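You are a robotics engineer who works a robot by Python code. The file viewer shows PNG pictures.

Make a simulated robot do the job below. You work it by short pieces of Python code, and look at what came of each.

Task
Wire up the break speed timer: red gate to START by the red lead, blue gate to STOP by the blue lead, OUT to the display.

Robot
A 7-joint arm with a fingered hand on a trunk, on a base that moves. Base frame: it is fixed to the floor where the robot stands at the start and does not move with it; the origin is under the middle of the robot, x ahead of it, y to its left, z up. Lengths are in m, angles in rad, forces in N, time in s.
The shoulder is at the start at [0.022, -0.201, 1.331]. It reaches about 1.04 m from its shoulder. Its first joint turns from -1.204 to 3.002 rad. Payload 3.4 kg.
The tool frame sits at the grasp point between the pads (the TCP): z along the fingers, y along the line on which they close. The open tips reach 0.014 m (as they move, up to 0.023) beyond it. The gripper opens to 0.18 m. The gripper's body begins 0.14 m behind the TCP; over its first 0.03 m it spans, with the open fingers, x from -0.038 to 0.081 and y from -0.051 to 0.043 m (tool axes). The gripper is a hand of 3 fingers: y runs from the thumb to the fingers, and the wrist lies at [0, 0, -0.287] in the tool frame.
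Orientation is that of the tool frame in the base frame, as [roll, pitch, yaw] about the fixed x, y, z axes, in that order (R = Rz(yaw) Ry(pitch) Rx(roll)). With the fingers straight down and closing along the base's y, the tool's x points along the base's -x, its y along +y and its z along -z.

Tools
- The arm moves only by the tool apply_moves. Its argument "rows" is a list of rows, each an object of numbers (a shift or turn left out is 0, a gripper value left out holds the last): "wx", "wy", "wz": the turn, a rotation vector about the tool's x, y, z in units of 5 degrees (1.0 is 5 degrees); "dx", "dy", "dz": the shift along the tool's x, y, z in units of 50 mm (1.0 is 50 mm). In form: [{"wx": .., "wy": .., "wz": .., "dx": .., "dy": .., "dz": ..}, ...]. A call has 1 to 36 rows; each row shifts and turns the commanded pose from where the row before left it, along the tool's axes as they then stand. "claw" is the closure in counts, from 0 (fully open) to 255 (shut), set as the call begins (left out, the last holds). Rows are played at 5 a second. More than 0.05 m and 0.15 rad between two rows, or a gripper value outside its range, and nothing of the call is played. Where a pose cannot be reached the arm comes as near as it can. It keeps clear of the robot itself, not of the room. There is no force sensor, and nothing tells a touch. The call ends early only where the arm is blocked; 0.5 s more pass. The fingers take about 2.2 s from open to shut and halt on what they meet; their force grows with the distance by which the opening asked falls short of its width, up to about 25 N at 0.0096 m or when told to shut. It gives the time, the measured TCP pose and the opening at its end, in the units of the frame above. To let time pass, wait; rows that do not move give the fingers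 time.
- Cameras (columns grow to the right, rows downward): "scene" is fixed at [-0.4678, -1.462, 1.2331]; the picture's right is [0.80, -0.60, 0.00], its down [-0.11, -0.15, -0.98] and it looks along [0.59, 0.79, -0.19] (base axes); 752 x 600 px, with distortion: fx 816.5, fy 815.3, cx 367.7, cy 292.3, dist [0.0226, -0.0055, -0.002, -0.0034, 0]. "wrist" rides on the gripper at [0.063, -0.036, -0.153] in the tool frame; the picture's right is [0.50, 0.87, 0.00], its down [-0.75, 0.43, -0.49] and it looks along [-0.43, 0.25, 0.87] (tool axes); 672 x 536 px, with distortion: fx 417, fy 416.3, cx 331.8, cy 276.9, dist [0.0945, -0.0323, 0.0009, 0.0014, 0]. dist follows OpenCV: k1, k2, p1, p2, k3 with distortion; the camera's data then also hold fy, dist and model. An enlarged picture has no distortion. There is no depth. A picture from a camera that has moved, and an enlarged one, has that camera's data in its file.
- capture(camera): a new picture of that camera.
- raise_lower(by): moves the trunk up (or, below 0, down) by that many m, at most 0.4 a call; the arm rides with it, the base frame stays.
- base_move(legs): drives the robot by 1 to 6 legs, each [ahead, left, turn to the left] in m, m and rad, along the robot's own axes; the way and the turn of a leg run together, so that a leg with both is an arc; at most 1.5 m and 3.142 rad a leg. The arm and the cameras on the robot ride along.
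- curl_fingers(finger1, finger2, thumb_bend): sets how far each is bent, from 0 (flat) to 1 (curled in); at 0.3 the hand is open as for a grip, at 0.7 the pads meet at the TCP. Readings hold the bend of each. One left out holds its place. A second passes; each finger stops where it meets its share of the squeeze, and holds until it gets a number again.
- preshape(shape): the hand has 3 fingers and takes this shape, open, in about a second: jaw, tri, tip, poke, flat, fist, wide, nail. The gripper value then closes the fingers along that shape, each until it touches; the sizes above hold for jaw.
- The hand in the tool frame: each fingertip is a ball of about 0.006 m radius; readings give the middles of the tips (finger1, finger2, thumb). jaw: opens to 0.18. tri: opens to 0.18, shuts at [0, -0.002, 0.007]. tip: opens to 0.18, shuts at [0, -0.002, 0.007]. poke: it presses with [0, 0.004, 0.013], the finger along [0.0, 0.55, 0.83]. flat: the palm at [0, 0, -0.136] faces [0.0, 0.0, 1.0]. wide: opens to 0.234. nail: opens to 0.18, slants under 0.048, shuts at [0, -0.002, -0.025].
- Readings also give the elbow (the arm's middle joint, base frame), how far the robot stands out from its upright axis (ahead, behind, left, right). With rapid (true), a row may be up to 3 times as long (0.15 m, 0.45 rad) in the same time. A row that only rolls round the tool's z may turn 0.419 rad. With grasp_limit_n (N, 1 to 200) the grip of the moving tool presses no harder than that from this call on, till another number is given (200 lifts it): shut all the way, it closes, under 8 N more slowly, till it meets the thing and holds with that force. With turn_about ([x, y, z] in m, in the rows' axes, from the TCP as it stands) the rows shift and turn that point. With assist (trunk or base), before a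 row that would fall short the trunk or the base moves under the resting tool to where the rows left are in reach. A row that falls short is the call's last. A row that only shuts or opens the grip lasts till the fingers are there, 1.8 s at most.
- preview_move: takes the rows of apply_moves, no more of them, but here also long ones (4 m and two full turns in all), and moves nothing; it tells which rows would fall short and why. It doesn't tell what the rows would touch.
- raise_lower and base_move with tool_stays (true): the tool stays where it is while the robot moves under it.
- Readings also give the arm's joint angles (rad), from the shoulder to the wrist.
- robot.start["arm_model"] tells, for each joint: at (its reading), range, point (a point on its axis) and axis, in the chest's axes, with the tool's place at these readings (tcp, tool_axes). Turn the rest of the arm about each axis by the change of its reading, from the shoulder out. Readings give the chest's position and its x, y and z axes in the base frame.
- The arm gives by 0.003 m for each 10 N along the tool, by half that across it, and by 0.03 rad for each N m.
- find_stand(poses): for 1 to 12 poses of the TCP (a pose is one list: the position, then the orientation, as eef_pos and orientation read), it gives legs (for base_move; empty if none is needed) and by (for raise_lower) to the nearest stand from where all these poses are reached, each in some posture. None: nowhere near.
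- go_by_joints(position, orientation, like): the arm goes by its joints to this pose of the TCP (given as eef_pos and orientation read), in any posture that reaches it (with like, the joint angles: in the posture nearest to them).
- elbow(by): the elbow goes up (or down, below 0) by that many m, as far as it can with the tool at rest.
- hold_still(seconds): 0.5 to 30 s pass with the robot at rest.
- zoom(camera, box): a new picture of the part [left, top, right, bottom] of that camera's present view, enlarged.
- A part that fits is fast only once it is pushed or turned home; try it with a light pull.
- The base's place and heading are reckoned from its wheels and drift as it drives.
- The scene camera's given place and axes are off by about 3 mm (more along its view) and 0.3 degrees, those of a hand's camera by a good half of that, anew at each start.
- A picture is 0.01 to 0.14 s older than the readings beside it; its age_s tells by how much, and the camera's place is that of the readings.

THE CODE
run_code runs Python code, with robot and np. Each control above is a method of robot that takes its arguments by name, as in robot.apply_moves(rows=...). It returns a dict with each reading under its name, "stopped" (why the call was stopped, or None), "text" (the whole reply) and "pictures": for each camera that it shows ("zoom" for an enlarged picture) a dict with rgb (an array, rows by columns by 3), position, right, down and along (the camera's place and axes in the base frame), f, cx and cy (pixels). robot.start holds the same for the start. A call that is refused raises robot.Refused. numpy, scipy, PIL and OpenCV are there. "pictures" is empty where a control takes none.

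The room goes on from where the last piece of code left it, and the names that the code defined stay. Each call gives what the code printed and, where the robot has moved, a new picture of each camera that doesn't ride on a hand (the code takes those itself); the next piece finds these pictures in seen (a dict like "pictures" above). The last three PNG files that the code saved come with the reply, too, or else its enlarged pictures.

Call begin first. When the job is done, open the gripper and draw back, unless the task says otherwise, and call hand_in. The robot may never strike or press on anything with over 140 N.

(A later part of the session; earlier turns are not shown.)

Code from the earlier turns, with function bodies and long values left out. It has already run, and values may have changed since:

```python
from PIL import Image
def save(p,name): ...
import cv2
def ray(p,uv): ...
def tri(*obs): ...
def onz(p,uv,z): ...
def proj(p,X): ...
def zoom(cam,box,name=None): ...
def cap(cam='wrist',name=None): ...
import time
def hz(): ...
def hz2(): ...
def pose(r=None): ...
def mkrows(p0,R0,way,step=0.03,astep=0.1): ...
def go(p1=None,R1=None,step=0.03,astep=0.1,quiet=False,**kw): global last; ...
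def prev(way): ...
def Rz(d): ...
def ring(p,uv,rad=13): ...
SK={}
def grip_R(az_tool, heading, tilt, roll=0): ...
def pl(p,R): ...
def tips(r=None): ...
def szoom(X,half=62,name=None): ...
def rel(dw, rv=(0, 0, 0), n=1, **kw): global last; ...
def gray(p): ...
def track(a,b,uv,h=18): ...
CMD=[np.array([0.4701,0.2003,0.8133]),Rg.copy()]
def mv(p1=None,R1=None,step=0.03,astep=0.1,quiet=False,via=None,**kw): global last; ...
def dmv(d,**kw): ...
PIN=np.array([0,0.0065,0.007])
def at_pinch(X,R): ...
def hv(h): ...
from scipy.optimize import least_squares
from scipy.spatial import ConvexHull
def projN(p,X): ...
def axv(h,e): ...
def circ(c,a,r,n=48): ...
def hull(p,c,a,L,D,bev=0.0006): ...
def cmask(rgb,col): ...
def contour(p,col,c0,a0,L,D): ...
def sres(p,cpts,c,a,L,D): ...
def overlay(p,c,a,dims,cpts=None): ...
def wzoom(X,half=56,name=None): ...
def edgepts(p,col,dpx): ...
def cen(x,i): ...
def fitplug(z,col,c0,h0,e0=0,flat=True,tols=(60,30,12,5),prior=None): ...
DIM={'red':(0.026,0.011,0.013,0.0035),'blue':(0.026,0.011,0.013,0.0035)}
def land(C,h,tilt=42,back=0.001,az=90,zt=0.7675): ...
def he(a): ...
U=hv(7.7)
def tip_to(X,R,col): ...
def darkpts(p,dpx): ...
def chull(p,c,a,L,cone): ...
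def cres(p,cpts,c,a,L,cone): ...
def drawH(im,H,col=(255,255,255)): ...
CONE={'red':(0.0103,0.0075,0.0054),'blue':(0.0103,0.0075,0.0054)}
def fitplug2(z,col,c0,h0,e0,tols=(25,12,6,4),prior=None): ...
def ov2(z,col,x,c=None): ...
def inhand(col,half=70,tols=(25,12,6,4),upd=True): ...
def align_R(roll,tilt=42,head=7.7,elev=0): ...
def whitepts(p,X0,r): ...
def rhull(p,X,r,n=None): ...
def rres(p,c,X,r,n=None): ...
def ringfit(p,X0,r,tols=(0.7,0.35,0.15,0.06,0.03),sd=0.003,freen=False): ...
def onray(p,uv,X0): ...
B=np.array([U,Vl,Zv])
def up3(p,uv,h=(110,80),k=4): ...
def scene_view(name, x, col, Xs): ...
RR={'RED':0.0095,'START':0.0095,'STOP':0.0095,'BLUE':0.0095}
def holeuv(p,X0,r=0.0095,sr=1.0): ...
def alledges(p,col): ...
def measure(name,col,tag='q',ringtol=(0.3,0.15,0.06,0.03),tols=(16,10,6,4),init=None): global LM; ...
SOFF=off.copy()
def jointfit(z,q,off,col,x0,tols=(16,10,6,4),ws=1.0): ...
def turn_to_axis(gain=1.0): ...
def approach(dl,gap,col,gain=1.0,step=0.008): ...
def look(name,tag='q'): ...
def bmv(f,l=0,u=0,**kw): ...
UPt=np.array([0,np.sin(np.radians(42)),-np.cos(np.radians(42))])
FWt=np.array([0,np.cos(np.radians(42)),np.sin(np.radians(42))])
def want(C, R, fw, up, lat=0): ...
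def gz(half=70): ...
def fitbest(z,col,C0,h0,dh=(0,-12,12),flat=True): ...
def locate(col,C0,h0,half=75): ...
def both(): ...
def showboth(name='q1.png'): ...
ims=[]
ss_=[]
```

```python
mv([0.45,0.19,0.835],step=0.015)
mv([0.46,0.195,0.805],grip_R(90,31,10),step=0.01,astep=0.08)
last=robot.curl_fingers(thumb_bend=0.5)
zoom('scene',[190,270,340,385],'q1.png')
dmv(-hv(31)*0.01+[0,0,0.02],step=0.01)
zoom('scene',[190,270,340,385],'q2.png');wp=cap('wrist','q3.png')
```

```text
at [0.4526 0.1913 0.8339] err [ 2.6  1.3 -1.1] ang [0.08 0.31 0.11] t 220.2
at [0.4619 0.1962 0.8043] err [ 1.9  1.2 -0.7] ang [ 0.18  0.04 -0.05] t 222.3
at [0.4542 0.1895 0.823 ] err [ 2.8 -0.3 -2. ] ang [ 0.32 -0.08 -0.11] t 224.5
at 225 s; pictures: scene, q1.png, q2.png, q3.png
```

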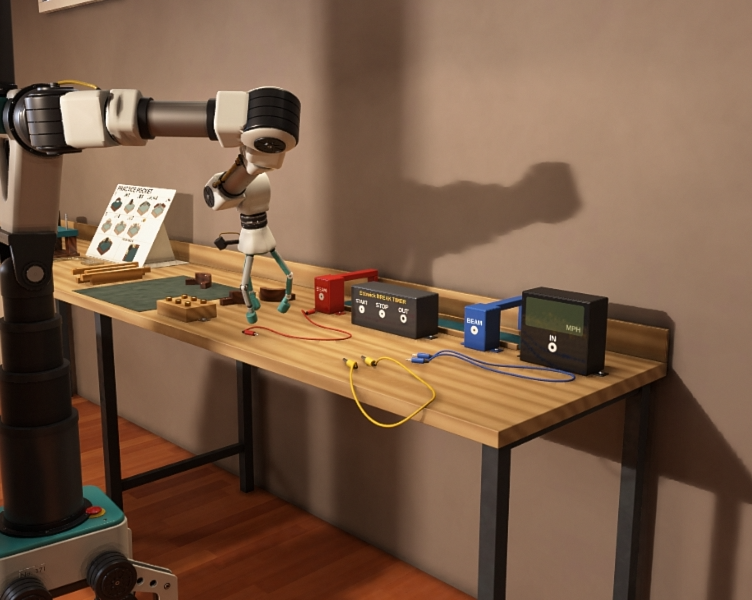

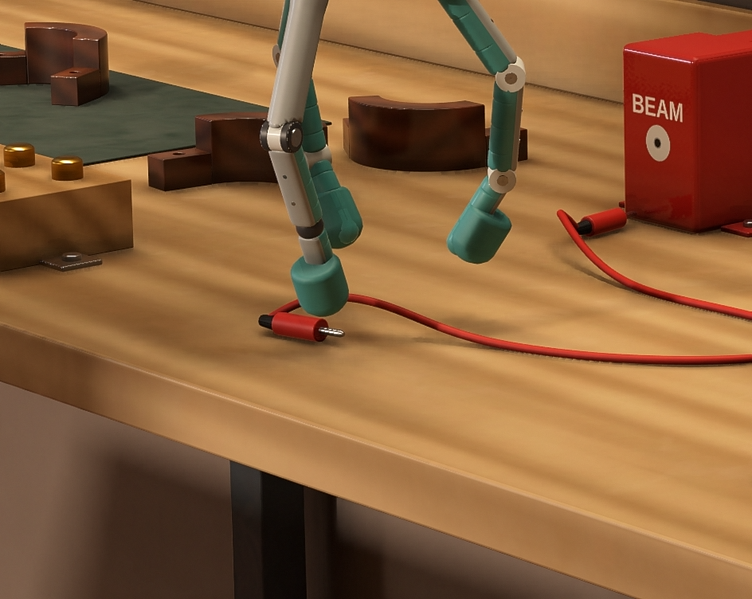

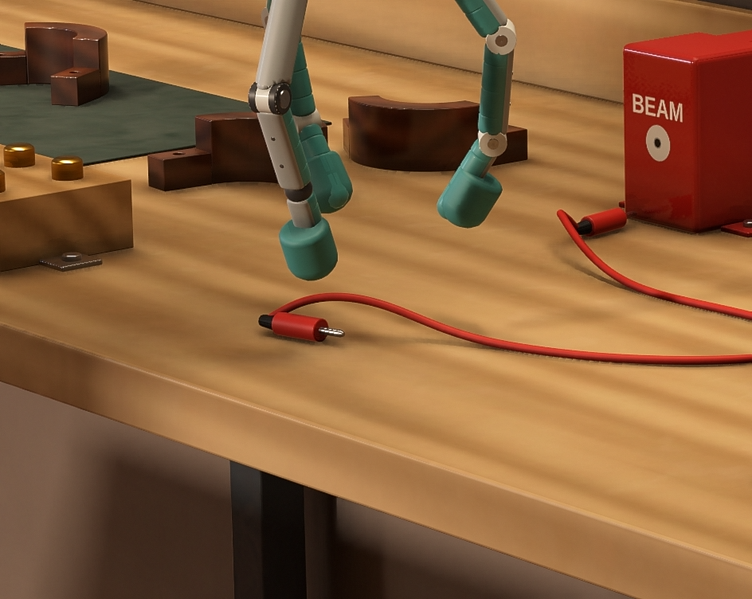

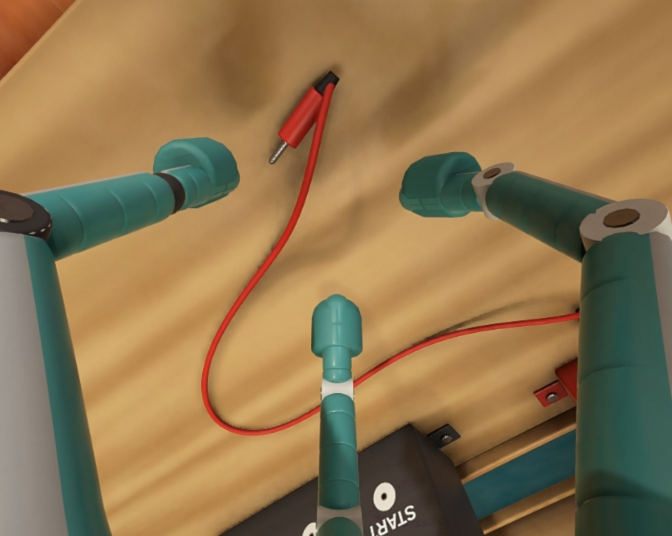

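```python
dmv([0,0,0.05])
def setfingers(f=0.645,t=1.0):
    global last
    for i in range(5):
        last=robot.curl_fingers(finger1=f,finger2=f,thumb_bend=t)
        if abs(last['bend'][2]-t)<0.02 and abs(last['bend'][0]-f)<0.012 and abs(last['bend'][1]-f)<0.012 and i>0:break
    print(last['bend'],last['fingertips'])
setfingers(0.6,1.0);setfingers(0.645,1.0)
Rg=grip_R(90,15,42)
mv(at_pinch([0.635,0.305,0.82],Rg),Rg)
wp=cap('wrist','q1.png');print(last['joint angles'],last['elbow'])
```

```text
at [0.4525 0.1902 0.8738] err [ 1.1  0.4 -1.2] ang [ 0.26  0.02 -0.11] t 225.6
[0.6, 0.6, 1.0] [[0.0246, 0.0149, 0.0065], [-0.0249, 0.0148, 0.0076], [0.0002, 0.0532, -0.0383]]
[0.64, 0.64, 1.0] [[0.0175, 0.0097, 0.0062], [-0.0174, 0.0096, 0.0073], [0.0002, 0.0532, -0.0383]]
at [0.6292 0.3025 0.8194] err [ 3.4 -0.  -1.5] ang [-0.12 -0.01  0.14] t 231.9
[1.363, 0.534, -1.99, 1.847, 0.356, -0.997, 1.609] [0.3258, -0.0685, 1.1546]
at 232 s; pictures: scene, q1.png
```

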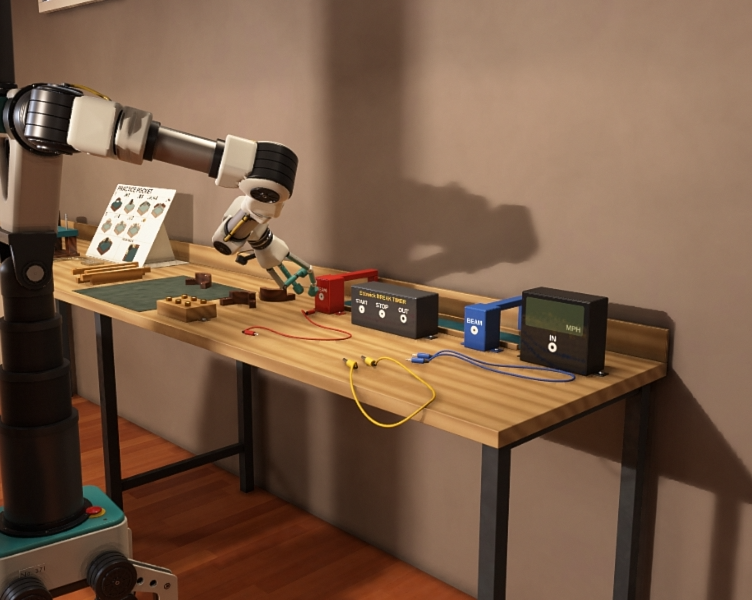

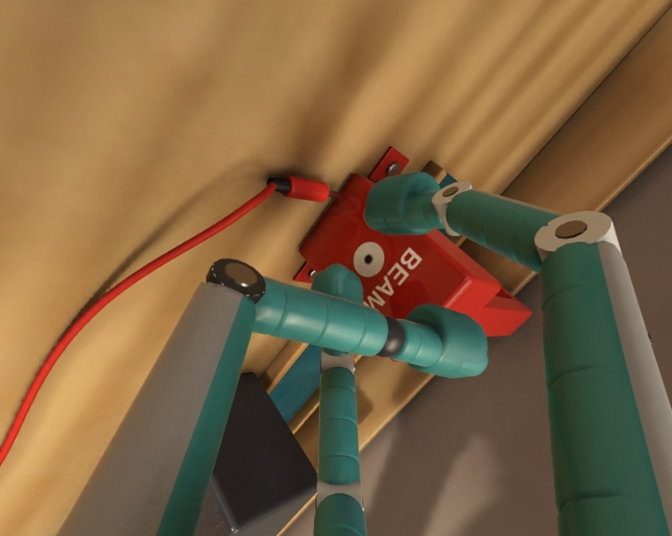

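```python
def findring(name,X0=None,sr=1.5):
    X0=SK[name] if X0 is None else X0
    z=wzoom(X0,60);X1=onray(z,holeuv(z,X0,RR[name],sr),X0)
    X,im,r,n=ringfit(z,X1,RR[name],tols=(0.3,0.15,0.06,0.03),sd=0.05)
    print(name,X,'moved',np.round((X-SK[name])*1000,1),round(r,2),n);return X,im
X,im=findring('RED');SK['RED']=X
C=onz(wp,(308,190),0.767)
x,r,z,c=locate('red',C,18);print(x,r)
i1=overlay(z,x[:3],axv(x[3],x[4]),DIM['red'],c)
C=x[:3].copy();h=x[3]
mv(at_pinch(np.r_[C[:2]-hv(h)[:2]*0.003,0.79],grip_R(90,h,42)),grip_R(90,h,42),step=0.015)
land(C,h,tilt=42,back=0.002,zt=0.767)
x,r,z,c=locate('red',C,h);p,R=pose();ct=R.T@(x[:3]-p)-PIN;print(x,r,'lat',ct[0],'fw',ct@FWt,'up',ct@UPt,tips()[:2])
Image.fromarray(np.hstack([im,i1,overlay(z,x[:3],axv(x[3],x[4]),DIM['red'],c)])).resize((1500,400)).save('q1.png')
```

```text
RED [0.6866 0.3017 0.8076] moved [0.4 1.1 2. ] 0.27 522
[ 0.6583  0.3077  0.767  17.4053  0.005 ] 0.34675892583379664
at [0.6475 0.3043 0.7905] err [ 1.1  0.3 -0.4] ang [-0.15  0.1  -0.15] t 233.1
at [0.6481 0.3033 0.7662] err [ 1.9  0.  -0.7] ang [-0.19  0.21  0.02] t 235.6
[ 0.6571  0.3081  0.7681 17.5422 -0.0031] 0.4959408910200409 lat 0.001921017436633999 fw 0.0005315298454463242 up 0.002756969427875163 [[0.6537 0.3234 0.768 ]
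 [0.6648 0.2903 0.7672]]
at 236 s; pictures: scene, q1.png
```

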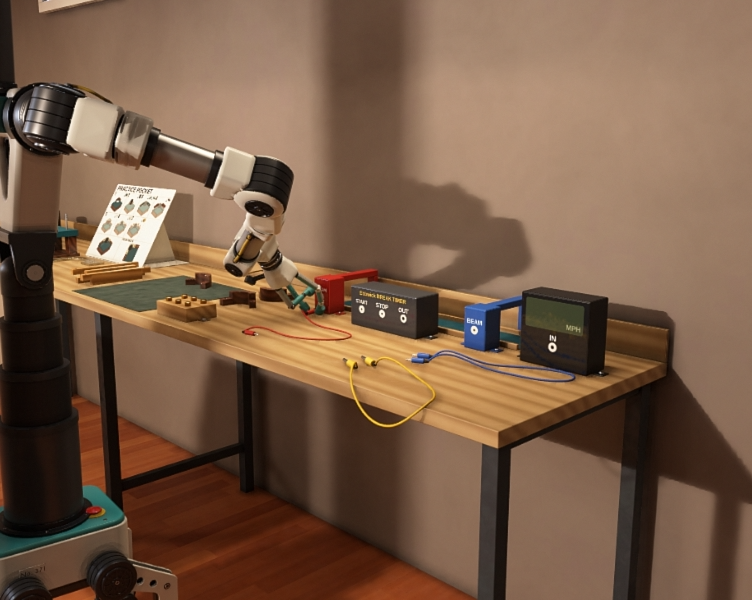

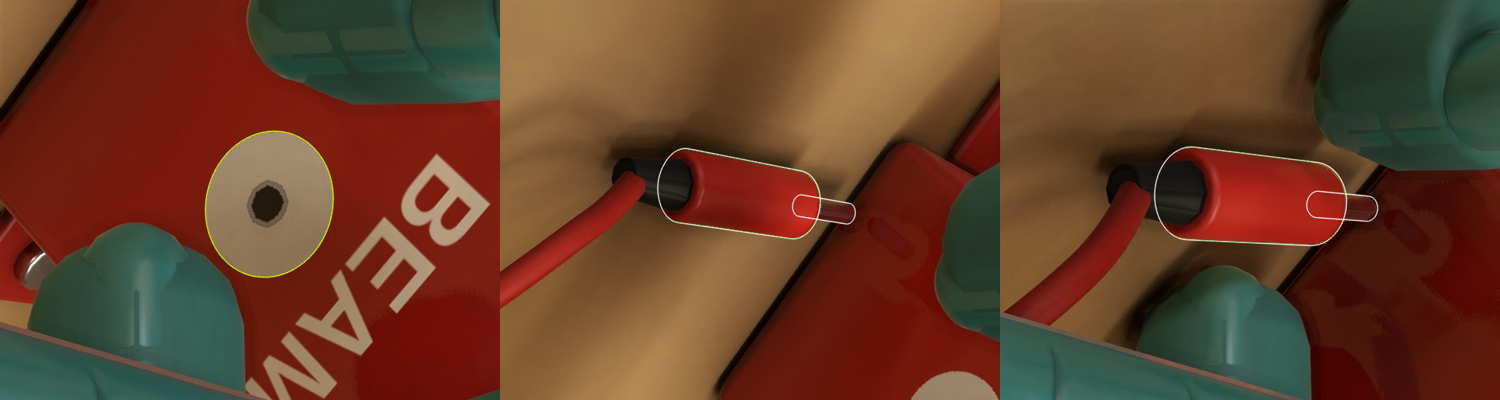

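```python
dmv(CMD[1][:,0]*0.001-hv(h)*0.001+[0,0,0.0003])
last=robot.apply_moves(rows=[{}],grasp_limit_n=12)
last=robot.curl_fingers(finger1=0.75,finger2=0.75)
print(last['bend'],last['fingertips'][:2]);ims=[gz()['rgb']]
dmv(-hv(h)*0.004+[0,0,0.010],step=0.003);print(last['bend'],last['fingertips'][:2]);ims.append(gz()['rgb'])
last=robot.hold_still(seconds=2);print(last['bend'],last['fingertips'][:2]);ims.append(gz()['rgb'])
Image.fromarray(np.hstack(ims)).resize((1500,400)).save('q1.png')
```

```text
at [0.6469 0.3039 0.7666] err [ 1.9 -0.  -0.6] ang [-0.1   0.12 -0.09] t 236.2
[0.68, 0.7, 1.0] [[0.0111, 0.0049, 0.005], [-0.0083, 0.0026, 0.0032]]
at [0.6424 0.3023 0.7747] err [ 1.3 -0.4 -2.5] ang [-0.11  0.17  0.02] t 238.9
[0.68, 0.7, 1.0] [[0.0113, 0.0032, 0.0049], [-0.0078, 0.0019, 0.0025]]
[0.68, 0.7, 1.0] [[0.0113, 0.0032, 0.0049], [-0.0078, 0.0019, 0.0025]]
at 241 s; pictures: scene, q1.png
```

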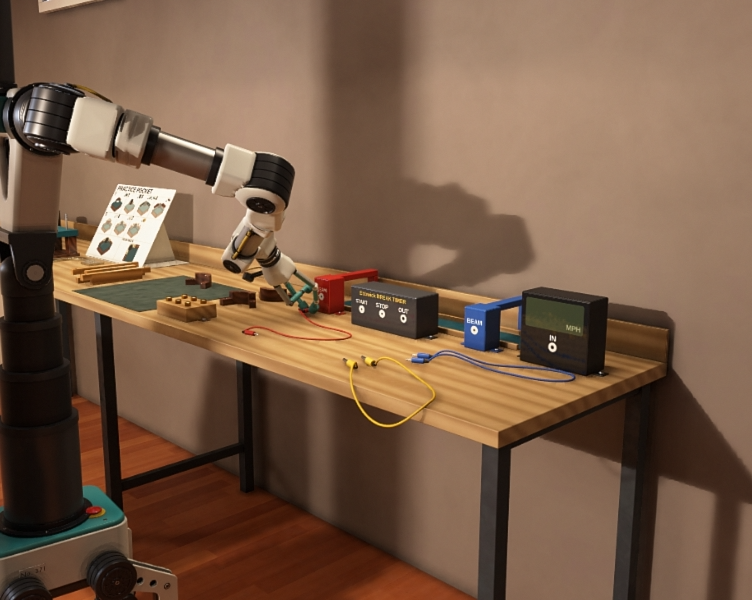

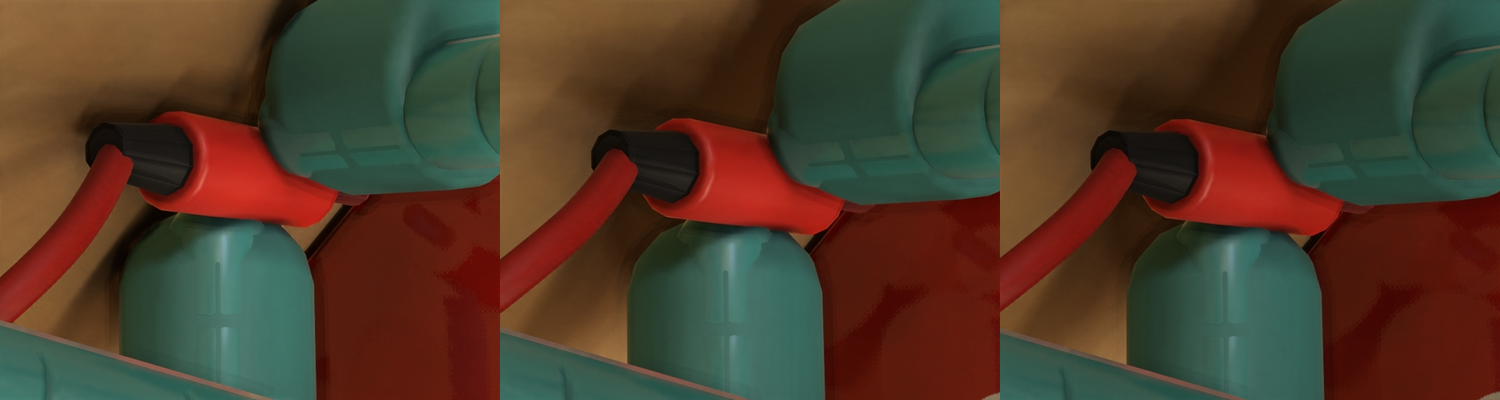

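```python
print(last['time_s'],last['eef_pos'],last['fingertips'],CMD[0])
HELD={'c':np.array([0.002,0.0045,0.0065]),'a':FWt.copy()}
Ri=align_R(-30)
T=tip_to(SK['RED']-U*0.014,Ri,'red')
mv(T,Ri,step=0.012,astep=0.08,via=[(CMD[0]-U*0.008+[0,0,0.02],CMD[1])])
print(last['fingertips'],last['joint angles'],last['elbow'])
dl=measure('RED','red',tols=(24,16,10,6,4))
```

```text
240.9 [0.6426, 0.3023, 0.7748] [[0.0113, 0.0032, 0.0049], [-0.0078, 0.0019, 0.0025], [0.0002, 0.0532, -0.0383]] [0.6411 0.3027 0.7772]
at [0.641  0.2938 0.8093] err [ 1.5 -0.7 -0.9] ang [ 0.19  0.1  -0.11] t 243.3
[[0.0113, 0.0032, 0.0049], [-0.0079, 0.0006, 0.003], [0.0002, 0.0532, -0.0383]] [1.381, 0.201, -2.11, 1.634, 0.476, -1.477, 1.515] [0.3588, 0.0536, 1.1508]
socket [0.6867 0.3018 0.8067] 0.3 289 off [ 0.009  -0.0051  0.0066] bias [1.0354 1.393  0.9873] 
 h,e [7.3 0.6] tool c [0.0034 0.0028 0.004 ] a [-0.0107  0.7483  0.6633] tips [[0.0113, 0.0032, 0.0049], [-0.0079, 0.0006, 0.003]] 
 socket-tip (fwd,left,up) mm [15.6 -0.4 -0.2]
at 243 s; pictures: scene, q1.png, q2.png
```

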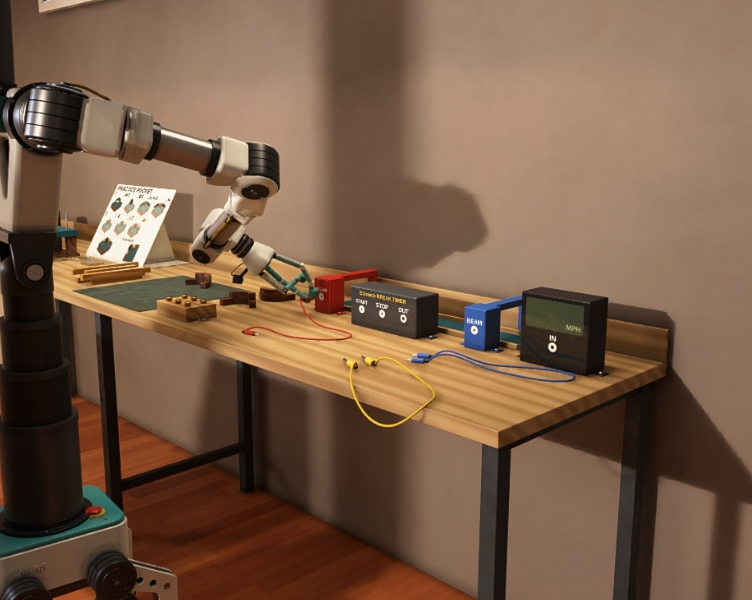

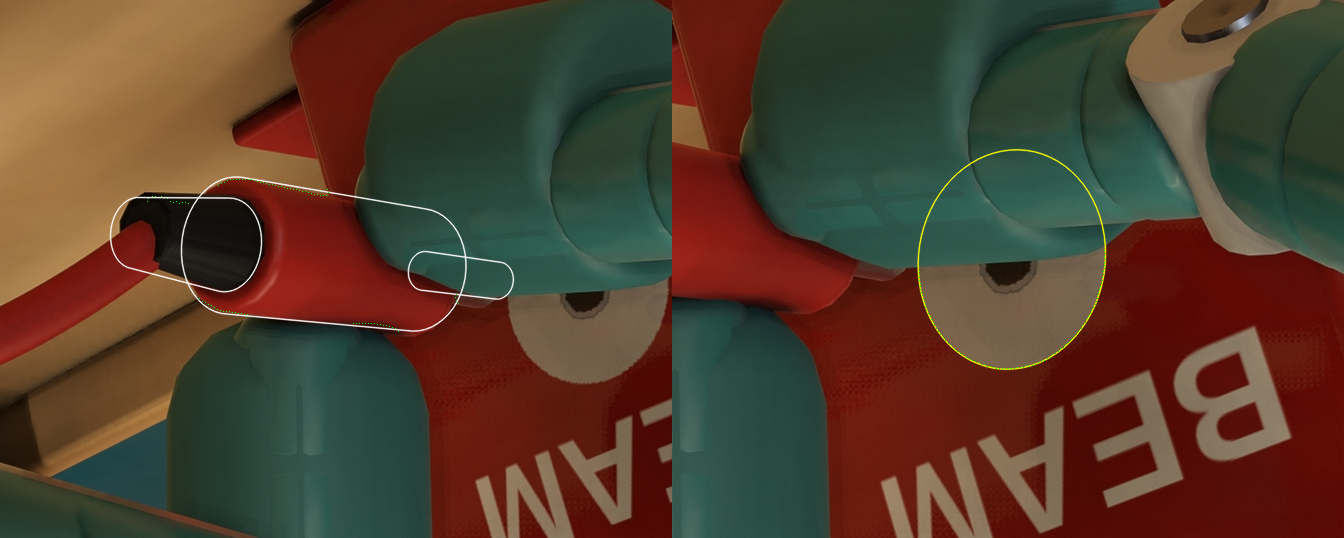

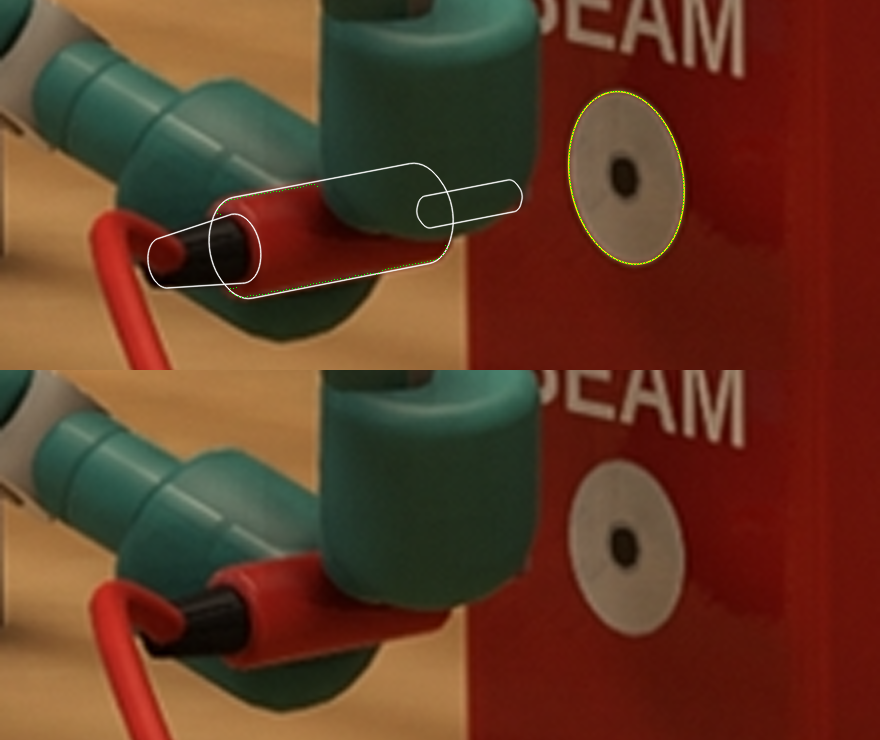

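```python
def parts(p,col,x,k=1.0):
    L,D,PL,PD=np.array(DIM[col])*k;cone=np.array(CONE[col])*k;a=axv(x[3],x[4]);c=x[:3]
    pin=ConvexHull(projN(p,np.vstack([circ(c+a*L/2,a,PD/2,24),circ(c+a*(L/2+PL-PD*0.4),a,PD/2,24),circ(c+a*(L/2+PL-PD*0.12),a,PD*0.38,24),circ(c+a*(L/2+PL),a,PD*0.18,24)])))
    return [hull(p,c,a,L,D),chull(p,c,a,L,cone),pin]
def sd(H,q): return (q@H.equations[:,:2].T+H.equations[:,2]).max(1)
def prep(p,sig):
    a=cv2.GaussianBlur(p['rgb'].astype(np.float32),(0,0),sig)
    R,G,B=a[...,0]+1,a[...,1]+1,a[...,2]+1
    teal=(G>R*1.12)&(G>B*0.92)
    return np.sqrt(a),teal
def samp(im,q): 
    return cv2.remap(im,q[...,0].astype(np.float32),q[...,1].astype(np.float32),cv2.INTER_LINEAR,borderMode=cv2.BORDER_REPLICATE)
def search(p,pre,col,x,k,t,sp=4):
    im,teal=pre;Hs=parts(p,col,x,k);out=[]
    cm=cmask(p['rgb'],col).astype(np.float32);tf=teal.astype(np.float32)
    for i,H in enumerate(Hs):
        v=H.points[H.vertices];v2=np.roll(v,-1,0);ln=np.linalg.norm(v2-v,axis=1);cs=np.r_[0,np.cumsum(ln)]
        s=np.arange(0,cs[-1],sp);j=np.searchsorted(cs,s,side='right')-1
        q=v[j]+(v2[j]-v[j])*((s-cs[j])/ln[j])[:,None];tn=(v2[j]-v[j])/ln[j][:,None];n=np.c_[tn[:,1],-tn[:,0]]
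        ok=np.ones(len(q),bool)
        for m,H2 in enumerate(Hs):
            if m!=i: ok&=sd(H2,q)>3
        q,n=q[ok],n[ok]
        if not len(q): out.append((q,np.zeros(0)));continue
        o=np.arange(-t-1,t+1.01,0.5);P_=q[:,None,:]+o[None,:,None]*n[:,None,:]
        pr=samp(im,P_);g=np.linalg.norm(pr[:,2:]-pr[:,:-2],axis=-1);oo=o[1:-1]
        ins=q[:,None,:]+(oo-4.5)[None,:,None]*n[:,None,:];outs=q[:,None,:]+(oo+4.5)[None,:,None]*n[:,None,:]
        good=samp(tf,ins)<0.3
        if i==0: good&=(samp(cm,ins)>0.5)
        if i==1: good&=(samp(cm,ins)<0.5)&(samp(im,ins).max(-1)<9.5)
        g2=np.minimum(g,1.0)*0.5+g*0.25
        g2=g2*good*np.exp(-0.5*(oo/t)**2)
        b=g2.argmax(1);r=np.arange(len(q));gm=g[r,b]
        ok=(g2[r,b]>0.04)&(b>0)&(b<len(oo)-1)
        ok&=(gm>=g[r,np.clip(b-2,0,len(oo)-1)]*0.9)&(gm>=g[r,np.clip(b+2,0,len(oo)-1)]*0.9)
        # refine to local gradient peak
        for _ in range(3):
            l=np.clip(b-1,0,len(oo)-1);u=np.clip(b+1,0,len(oo)-1)
            b=np.where(g[r,u]>g[r,b],u,np.where(g[r,l]>g[r,b],l,b))
        out.append(((q+oo[b][:,None]*n)[ok],np.clip(g[r,b][ok]/0.3,0.4,1)))
    return out
def rapid(views,col,x0,k0=0.975,ts=(14,10,7,5,4,3),marks=()):
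    # views: (picture, offset, scaled?, weight, sigma)
    x=np.r_[x0,k0];pres=[prep(v[0],v[4]) for v in views]
    L,D,PL,PD=DIM[col]
    def xx(x,v): return np.r_[x[:3]+v[1],x[3:5]],(x[5] if v[2] else 1.0)
    for t in ts:
        M=[search(v[0],pre,col,*xx(x,v),t) for v,pre in zip(views,pres)]
        def f(x):
            r=[np.ones(3)*(x[5]-k0)*30]
            for v,m in zip(views,M):
                for H,(q,w_) in zip(parts(v[0],col,*xx(x,v)),m):
                    if len(q): r.append(sd(H,q)*w_*v[3])
            for vi,ax,uv in marks:
                y,k=xx(x,views[vi]);r.append(np.tile(projN(views[vi][0],y[:3]+axv(y[3],y[4])*ax*k)-np.array(uv),8)*0.7)
            return np.concatenate(r)
        s=least_squares(f,x,x_scale=[.001]*3+[1,1,.01],loss='cauchy',f_scale=max(1,t/4),max_nfev=12);x=s.x
    score=sum((w_*(abs(sd(H,q))<1.5)).sum() for v,m in zip(views,M) for H,(q,w_) in zip(parts(v[0],col,*xx(x,v)),m) if len(q))
    return x,score,M
def drawfit(p,col,x,k,m=None):
    im=p['rgb'].copy()
    if im.mean()<90: im=np.clip((im/255.)**0.75*255,0,255).astype(np.uint8)
    for H in parts(p,col,x,k): drawH(im,H)
    if m:
        for q,_ in m:
            for u in q: cv2.circle(im,(int(round(u[0])),int(round(u[1]))),1,(0,255,0),-1)
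    return im
def solve(col,tag='q',starts=((0,0),(5,3),(-5,-3),(-4,3),(4,-3)),marks=(),show=True):
    z,q,off,Xs,x0=LM['z'],LM['q'],LM['off'],LM['Xs'],LM['x0'];p,R=LM['pose']
    views=[(z,np.zeros(3),True,1.0,1.2),(q,off,False,0.7,1.5)];best=None
    for dh,de in starts:
        x,sc,M=rapid(views,col,x0+np.r_[0,0,0,dh,de],marks=marks)
        if best is None or sc>best[1]: best=(x,sc,M)
    x,sc,M=best
    a=axv(x[3],x[4]);HELD['c']=R.T@(x[:3]-p);HELD['a']=R.T@a
    L,D,PL,PD=DIM[col];tip=x[:3]+a*(L/2+PL);dl=B@(Xs-tip)
    print('h,e',np.round(x[3:5],1),'k',round(x[5],3),'score',int(sc),'tool c',HELD['c'],'tips',last['fingertips'][:2],'\n socket-tip (fwd,left,up) mm',np.round(dl*1000,1))
    LM.update(x=x,dl=dl,tip=tip)
    if show:
        i1=drawfit(z,col,x[:5],x[5],M[0])[100:440];i2=drawfit(q,col,np.r_[x[:3]+off,x[3:5]],1,M[1])[150:490,:800]
        Image.fromarray(np.hstack([i1,i2])).save(tag+'1.png')
    return dl
def measure(name,col,**kw):
    global LM
    p,R=pose();c0=p+R@HELD['c'];h0,e0=he(R@HELD['a'])
    z=wzoom(c0+R@HELD['a']*0.004,70);zr=wzoom(SK[name],60)
    try: Xs,i2,r,n=ringfit(zr,SK[name],RR[name],tols=(0.3,0.15,0.06,0.03),sd=0.0003)
    except Exception as ex: Xs,i2,r,n=SK[name].copy(),zr['rgb'],9,0
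    if n<80 or r>0.6 or np.linalg.norm(Xs-SK[name])>0.004: print('ring not seen',r,n);Xs=SK[name].copy()
    s=szoom(SK[name]-U*0.02+SOFF);X0=SK[name]+SOFF
    q=up3(s,proj(s,X0-U*0.025))
    if name not in SRING:
        Xr,im,rs,ns=ringfit(q,onray(s,holeuv(s,X0,RR[name]),X0),RR[name],tols=(0.3,0.15,0.1),sd=0.0001);SRING[name]=Xr;print('scene ring',Xr-Xs,rs,ns)
    LM=dict(x0=np.r_[c0,h0,e0],Xs=Xs,z=z,q=q,off=SRING[name]-Xs,s=s,pose=(p,R),ringim=i2)
    print('socket',Xs,round(r,2),n)
    return solve(col,**kw)
SRING={}
t0=time.time();dl=measure('RED','red');print(time.time()-t0)
```

```text
scene ring [ 0.009  -0.0051  0.0067] 0.3637833901643148 414
socket [0.6867 0.3018 0.8067] 0.3 289
h,e [4.8 1.5] k 0.982 score 198 tool c [0.0032 0.0028 0.0037] tips [[0.0113, 0.0032, 0.0049], [-0.0079, 0.0006, 0.003]] 
 socket-tip (fwd,left,up) mm [15.9  0.8 -0.9]
11.159945487976074
at 243 s; pictures: q1.png
```

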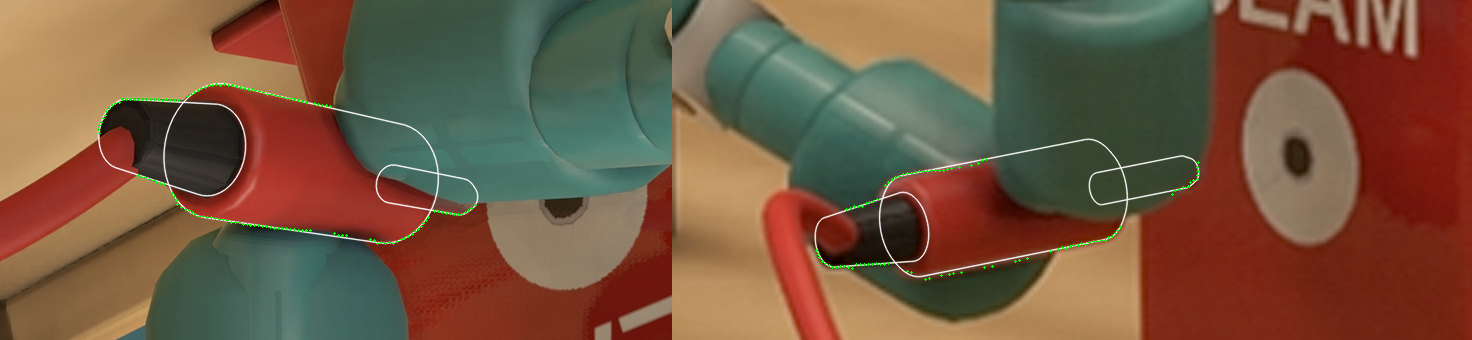

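```python
approach(dl,0.003,'red',step=0.005)
dl=measure('RED','red',starts=((0,0),(3,2),(-3,-2)))
```

```text
at [0.6539 0.295  0.8079] err [ 1.4 -0.5 -2.1] ang [ 0.17 -0.05  0.01] t 244.4
socket [0.6874 0.3021 0.8068] 0.31 281
h,e [ 7.3 -0.2] k 1.0 score 204 tool c [0.0025 0.0036 0.0042] tips [[0.0113, 0.0032, 0.0049], [-0.0079, 0.0006, 0.003]] 
 socket-tip (fwd,left,up) mm [2.8 0.6 1. ]
at 244 s; pictures: scene, q1.png
```

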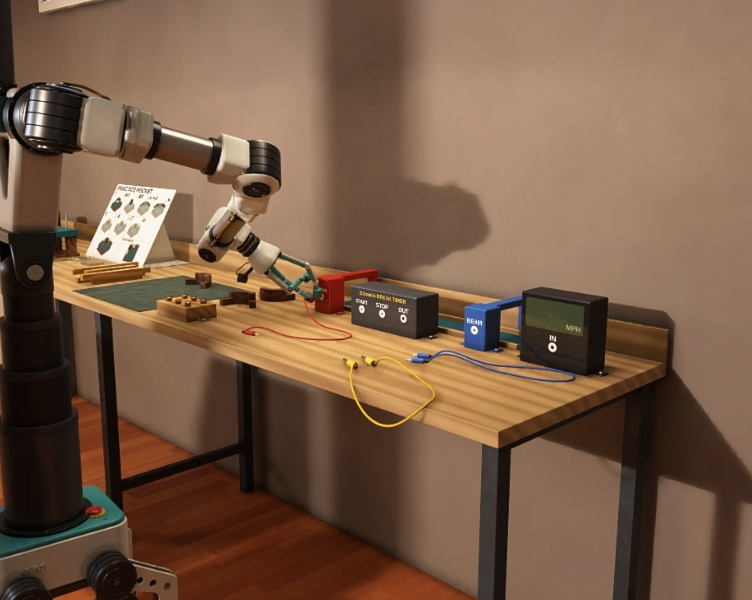

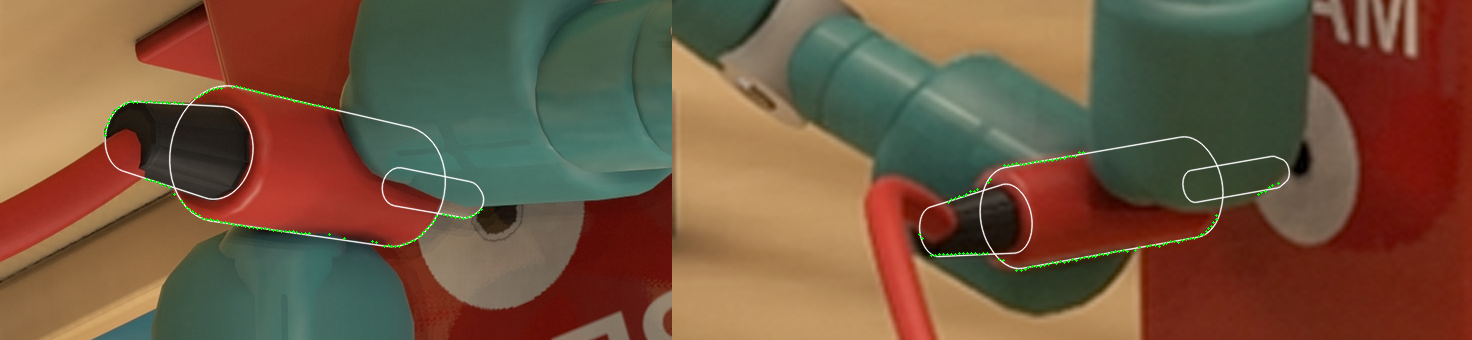

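```python
def look(name):
    z=wzoom(SK[name]-U*0.018,75)['rgb'][110:450]
    s=szoom(SK[name]-U*0.02+SOFF);q=up3(s,proj(s,SK[name]+SOFF-U*0.02),h=(100,43))['rgb'][:340]
    return np.clip((np.hstack([z,q])/255.)**0.75*255,0,255).astype(np.uint8)
def st(): print('   tips',last['fingertips'][:2],last['bend'])
bmv(4.2,0.3,0.7,step=0.002);st();a1=look('RED')
Image.fromarray(a1).save('q1.png')
```

```text
at [0.6568 0.2965 0.8097] err [ 0.2  0.1 -1. ] ang [ 0.17 -0.05  0.01] t 245.2
   tips [[0.0113, 0.0032, 0.0049], [-0.0079, 0.0006, 0.003]] [0.68, 0.7, 1.0]
at 245 s; pictures: scene, q1.png
```

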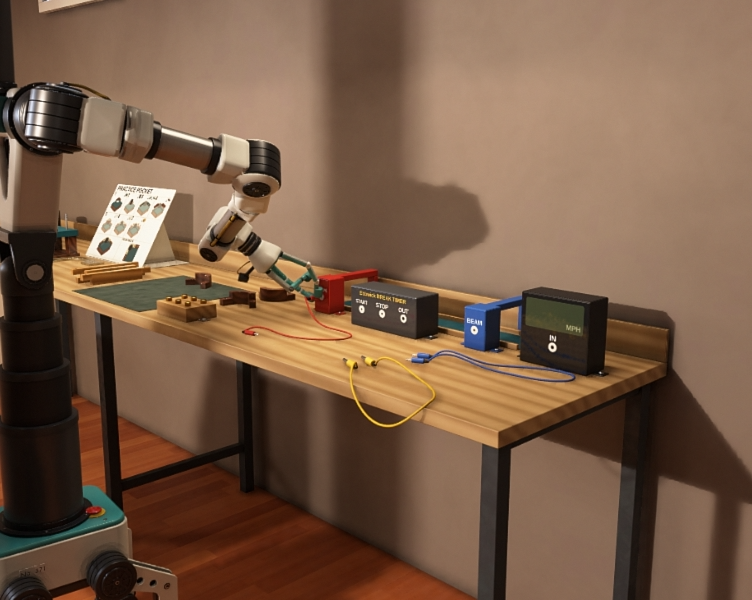

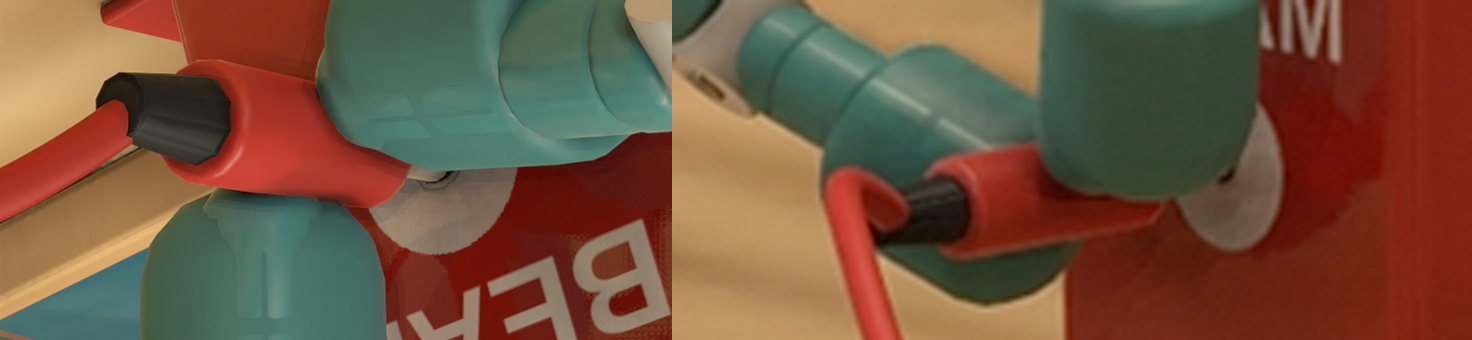

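```python
bmv(3,0,0,step=0.0015);st();a1=look('RED')
Image.fromarray(a1).save('q1.png')
dl=measure('RED','red',starts=((0,0),),tag='r')
```

```text
at [0.6598 0.2983 0.8098] err [ 0.2  1.5 -0.9] ang [ 0.17 -0.05  0.01] t 245.9
   tips [[0.0111, 0.0033, 0.0055], [-0.0079, 0.0006, 0.003]] [0.69, 0.7, 1.0]
socket [0.6889 0.3021 0.8064] 0.4 214
h,e [6.8 0.5] k 1.002 score 198 tool c [0.0017 0.0024 0.0063] tips [[0.0111, 0.0033, 0.0055], [-0.0079, 0.0006, 0.003]] 
 socket-tip (fwd,left,up) mm [-2.5 -0.   0.1]
at 246 s; pictures: scene, q1.png, r1.png
```

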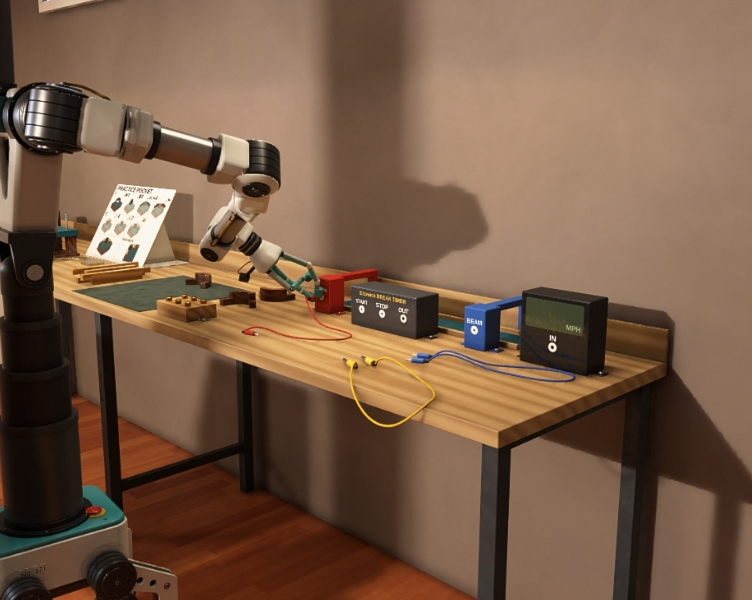

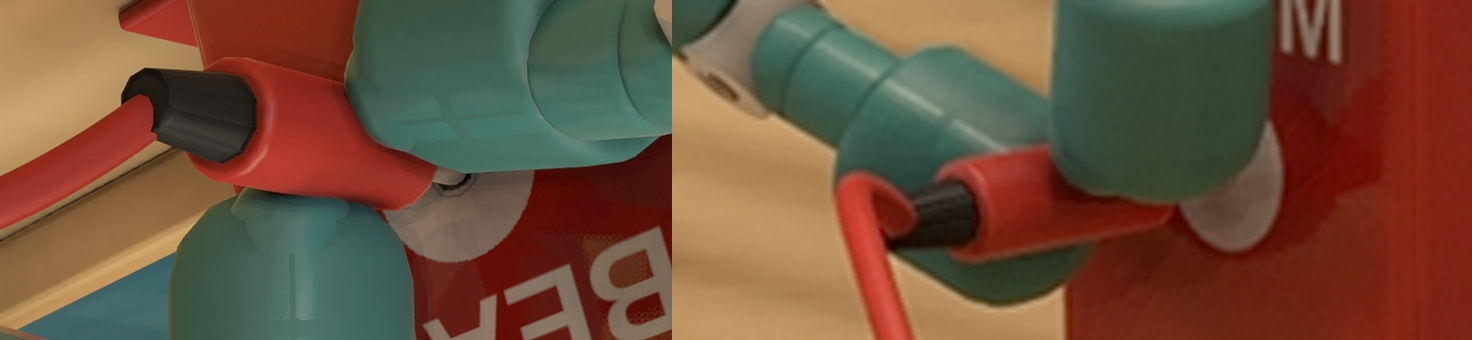

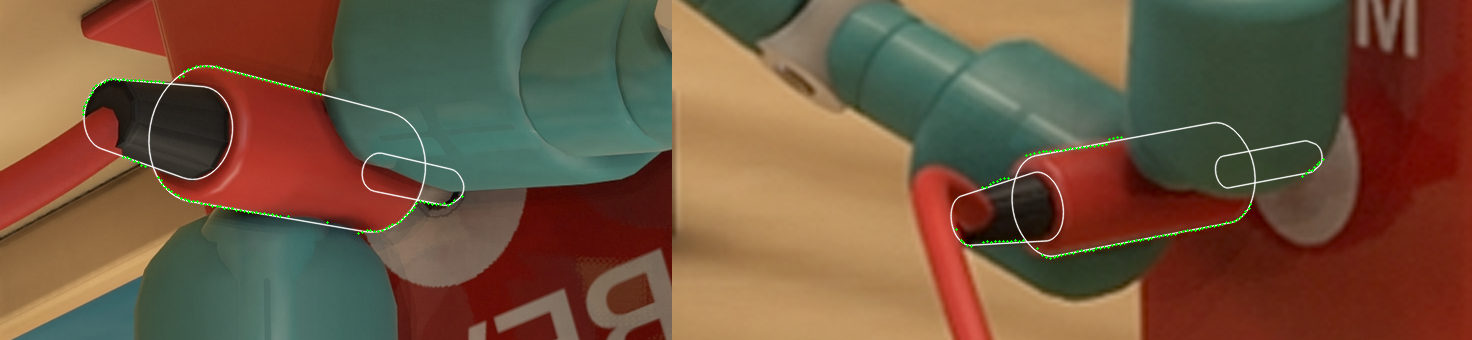

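```python
ims=[];f0=np.array(last['fingertips'][:2])
for i in range(3):
    bmv(3,-0.3 if i==0 else 0,0,step=0.0015);st();ims.append(look('RED'))
    if np.abs(np.array(last['fingertips'][:2])-f0).max()>0.002:break
Image.fromarray(np.vstack(ims)).save('q1.png')
```

```text
at [0.6627 0.2973 0.8095] err [ 0.1  0.4 -1.2] ang [ 0.17 -0.05  0.01] t 246.9
   tips [[0.0111, 0.0018, 0.0036], [-0.0067, -0.0011, 0.0036]] [0.69, 0.71, 1.0]
at [0.667  0.2979 0.809 ] err [ 1.4  0.6 -1.7] ang [ 0.17 -0.05  0.01] t 247.7
   tips [[0.0112, 0.001, 0.0039], [-0.0066, -0.0015, 0.002]] [0.69, 0.71, 1.0]
at 248 s; pictures: scene, q1.png
```

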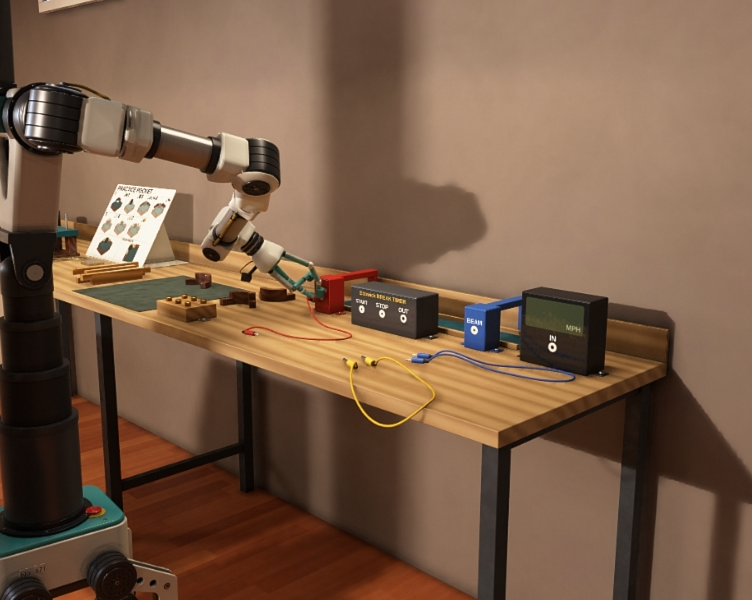

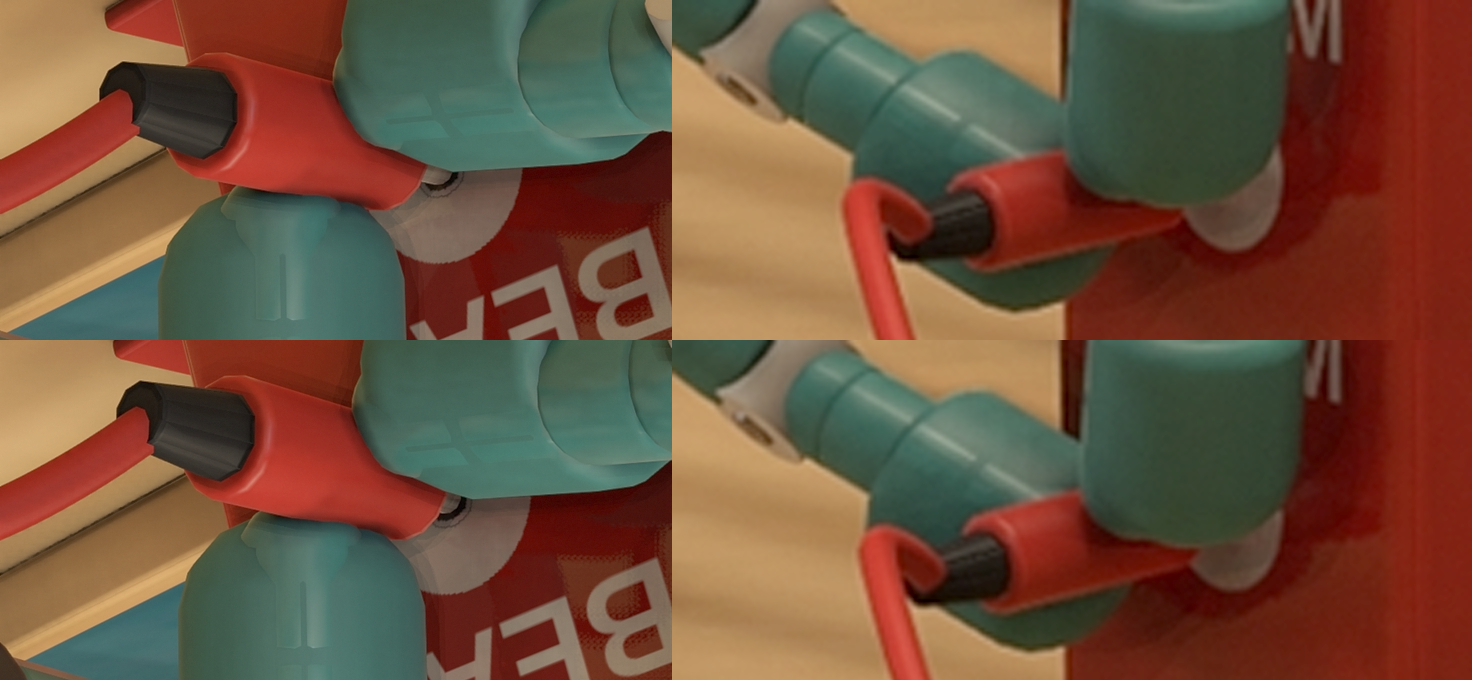

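```python
def status(name,col,tag='r'):
    dl=measure(name,col,starts=((0,0),(0,4)),tag=tag)
    x=LM['x'];d=B@(LM['Xs']-x[:3]);L,D,PL,PD=DIM[col]
    print('   gap to face %.1f mm; centre offset left %.1f up %.1f'%(d[0]*1000-L*500,d[1]*1000,d[2]*1000))
    return d[0]*1000-L*500,d[1]*1000,d[2]*1000
g,l,u=status('RED','red')
bmv(3.5,l*0.7,u*0.8+0.3,step=0.0015);st()
g,l,u=status('RED','red','q')
```

```text
socket [0.6867 0.3022 0.8056] 0.48 165
h,e [10.2  3. ] k 0.876 score 161 tool c [0.0026 0.0003 0.005 ] tips [[0.0112, 0.001, 0.0039], [-0.0066, -0.0015, 0.002]] 
 socket-tip (fwd,left,up) mm [-9.2 -0.2 -0.3]
   gap to face 3.7 mm; centre offset left 0.9 up 1.0
at [0.6678 0.2988 0.8101] err [-1.1  0.4 -1.7] ang [0.15 0.05 0.12] t 248.7
   tips [[0.0116, -0.0003, 0.0037], [-0.0066, -0.0015, 0.002]] [0.69, 0.71, 1.0]
socket [0.6862 0.3016 0.8056] 0.48 140
h,e [10.3  1. ] k 1.003 score 164 tool c [0.0026 0.0004 0.006 ] tips [[0.0116, -0.0003, 0.0037], [-0.0066, -0.0015, 0.002]] 
 socket-tip (fwd,left,up) mm [-11.5  -1.3   0.1]
   gap to face 1.4 mm; centre offset left -0.1 up 0.5
at 249 s; pictures: scene, r1.png, q1.png
```

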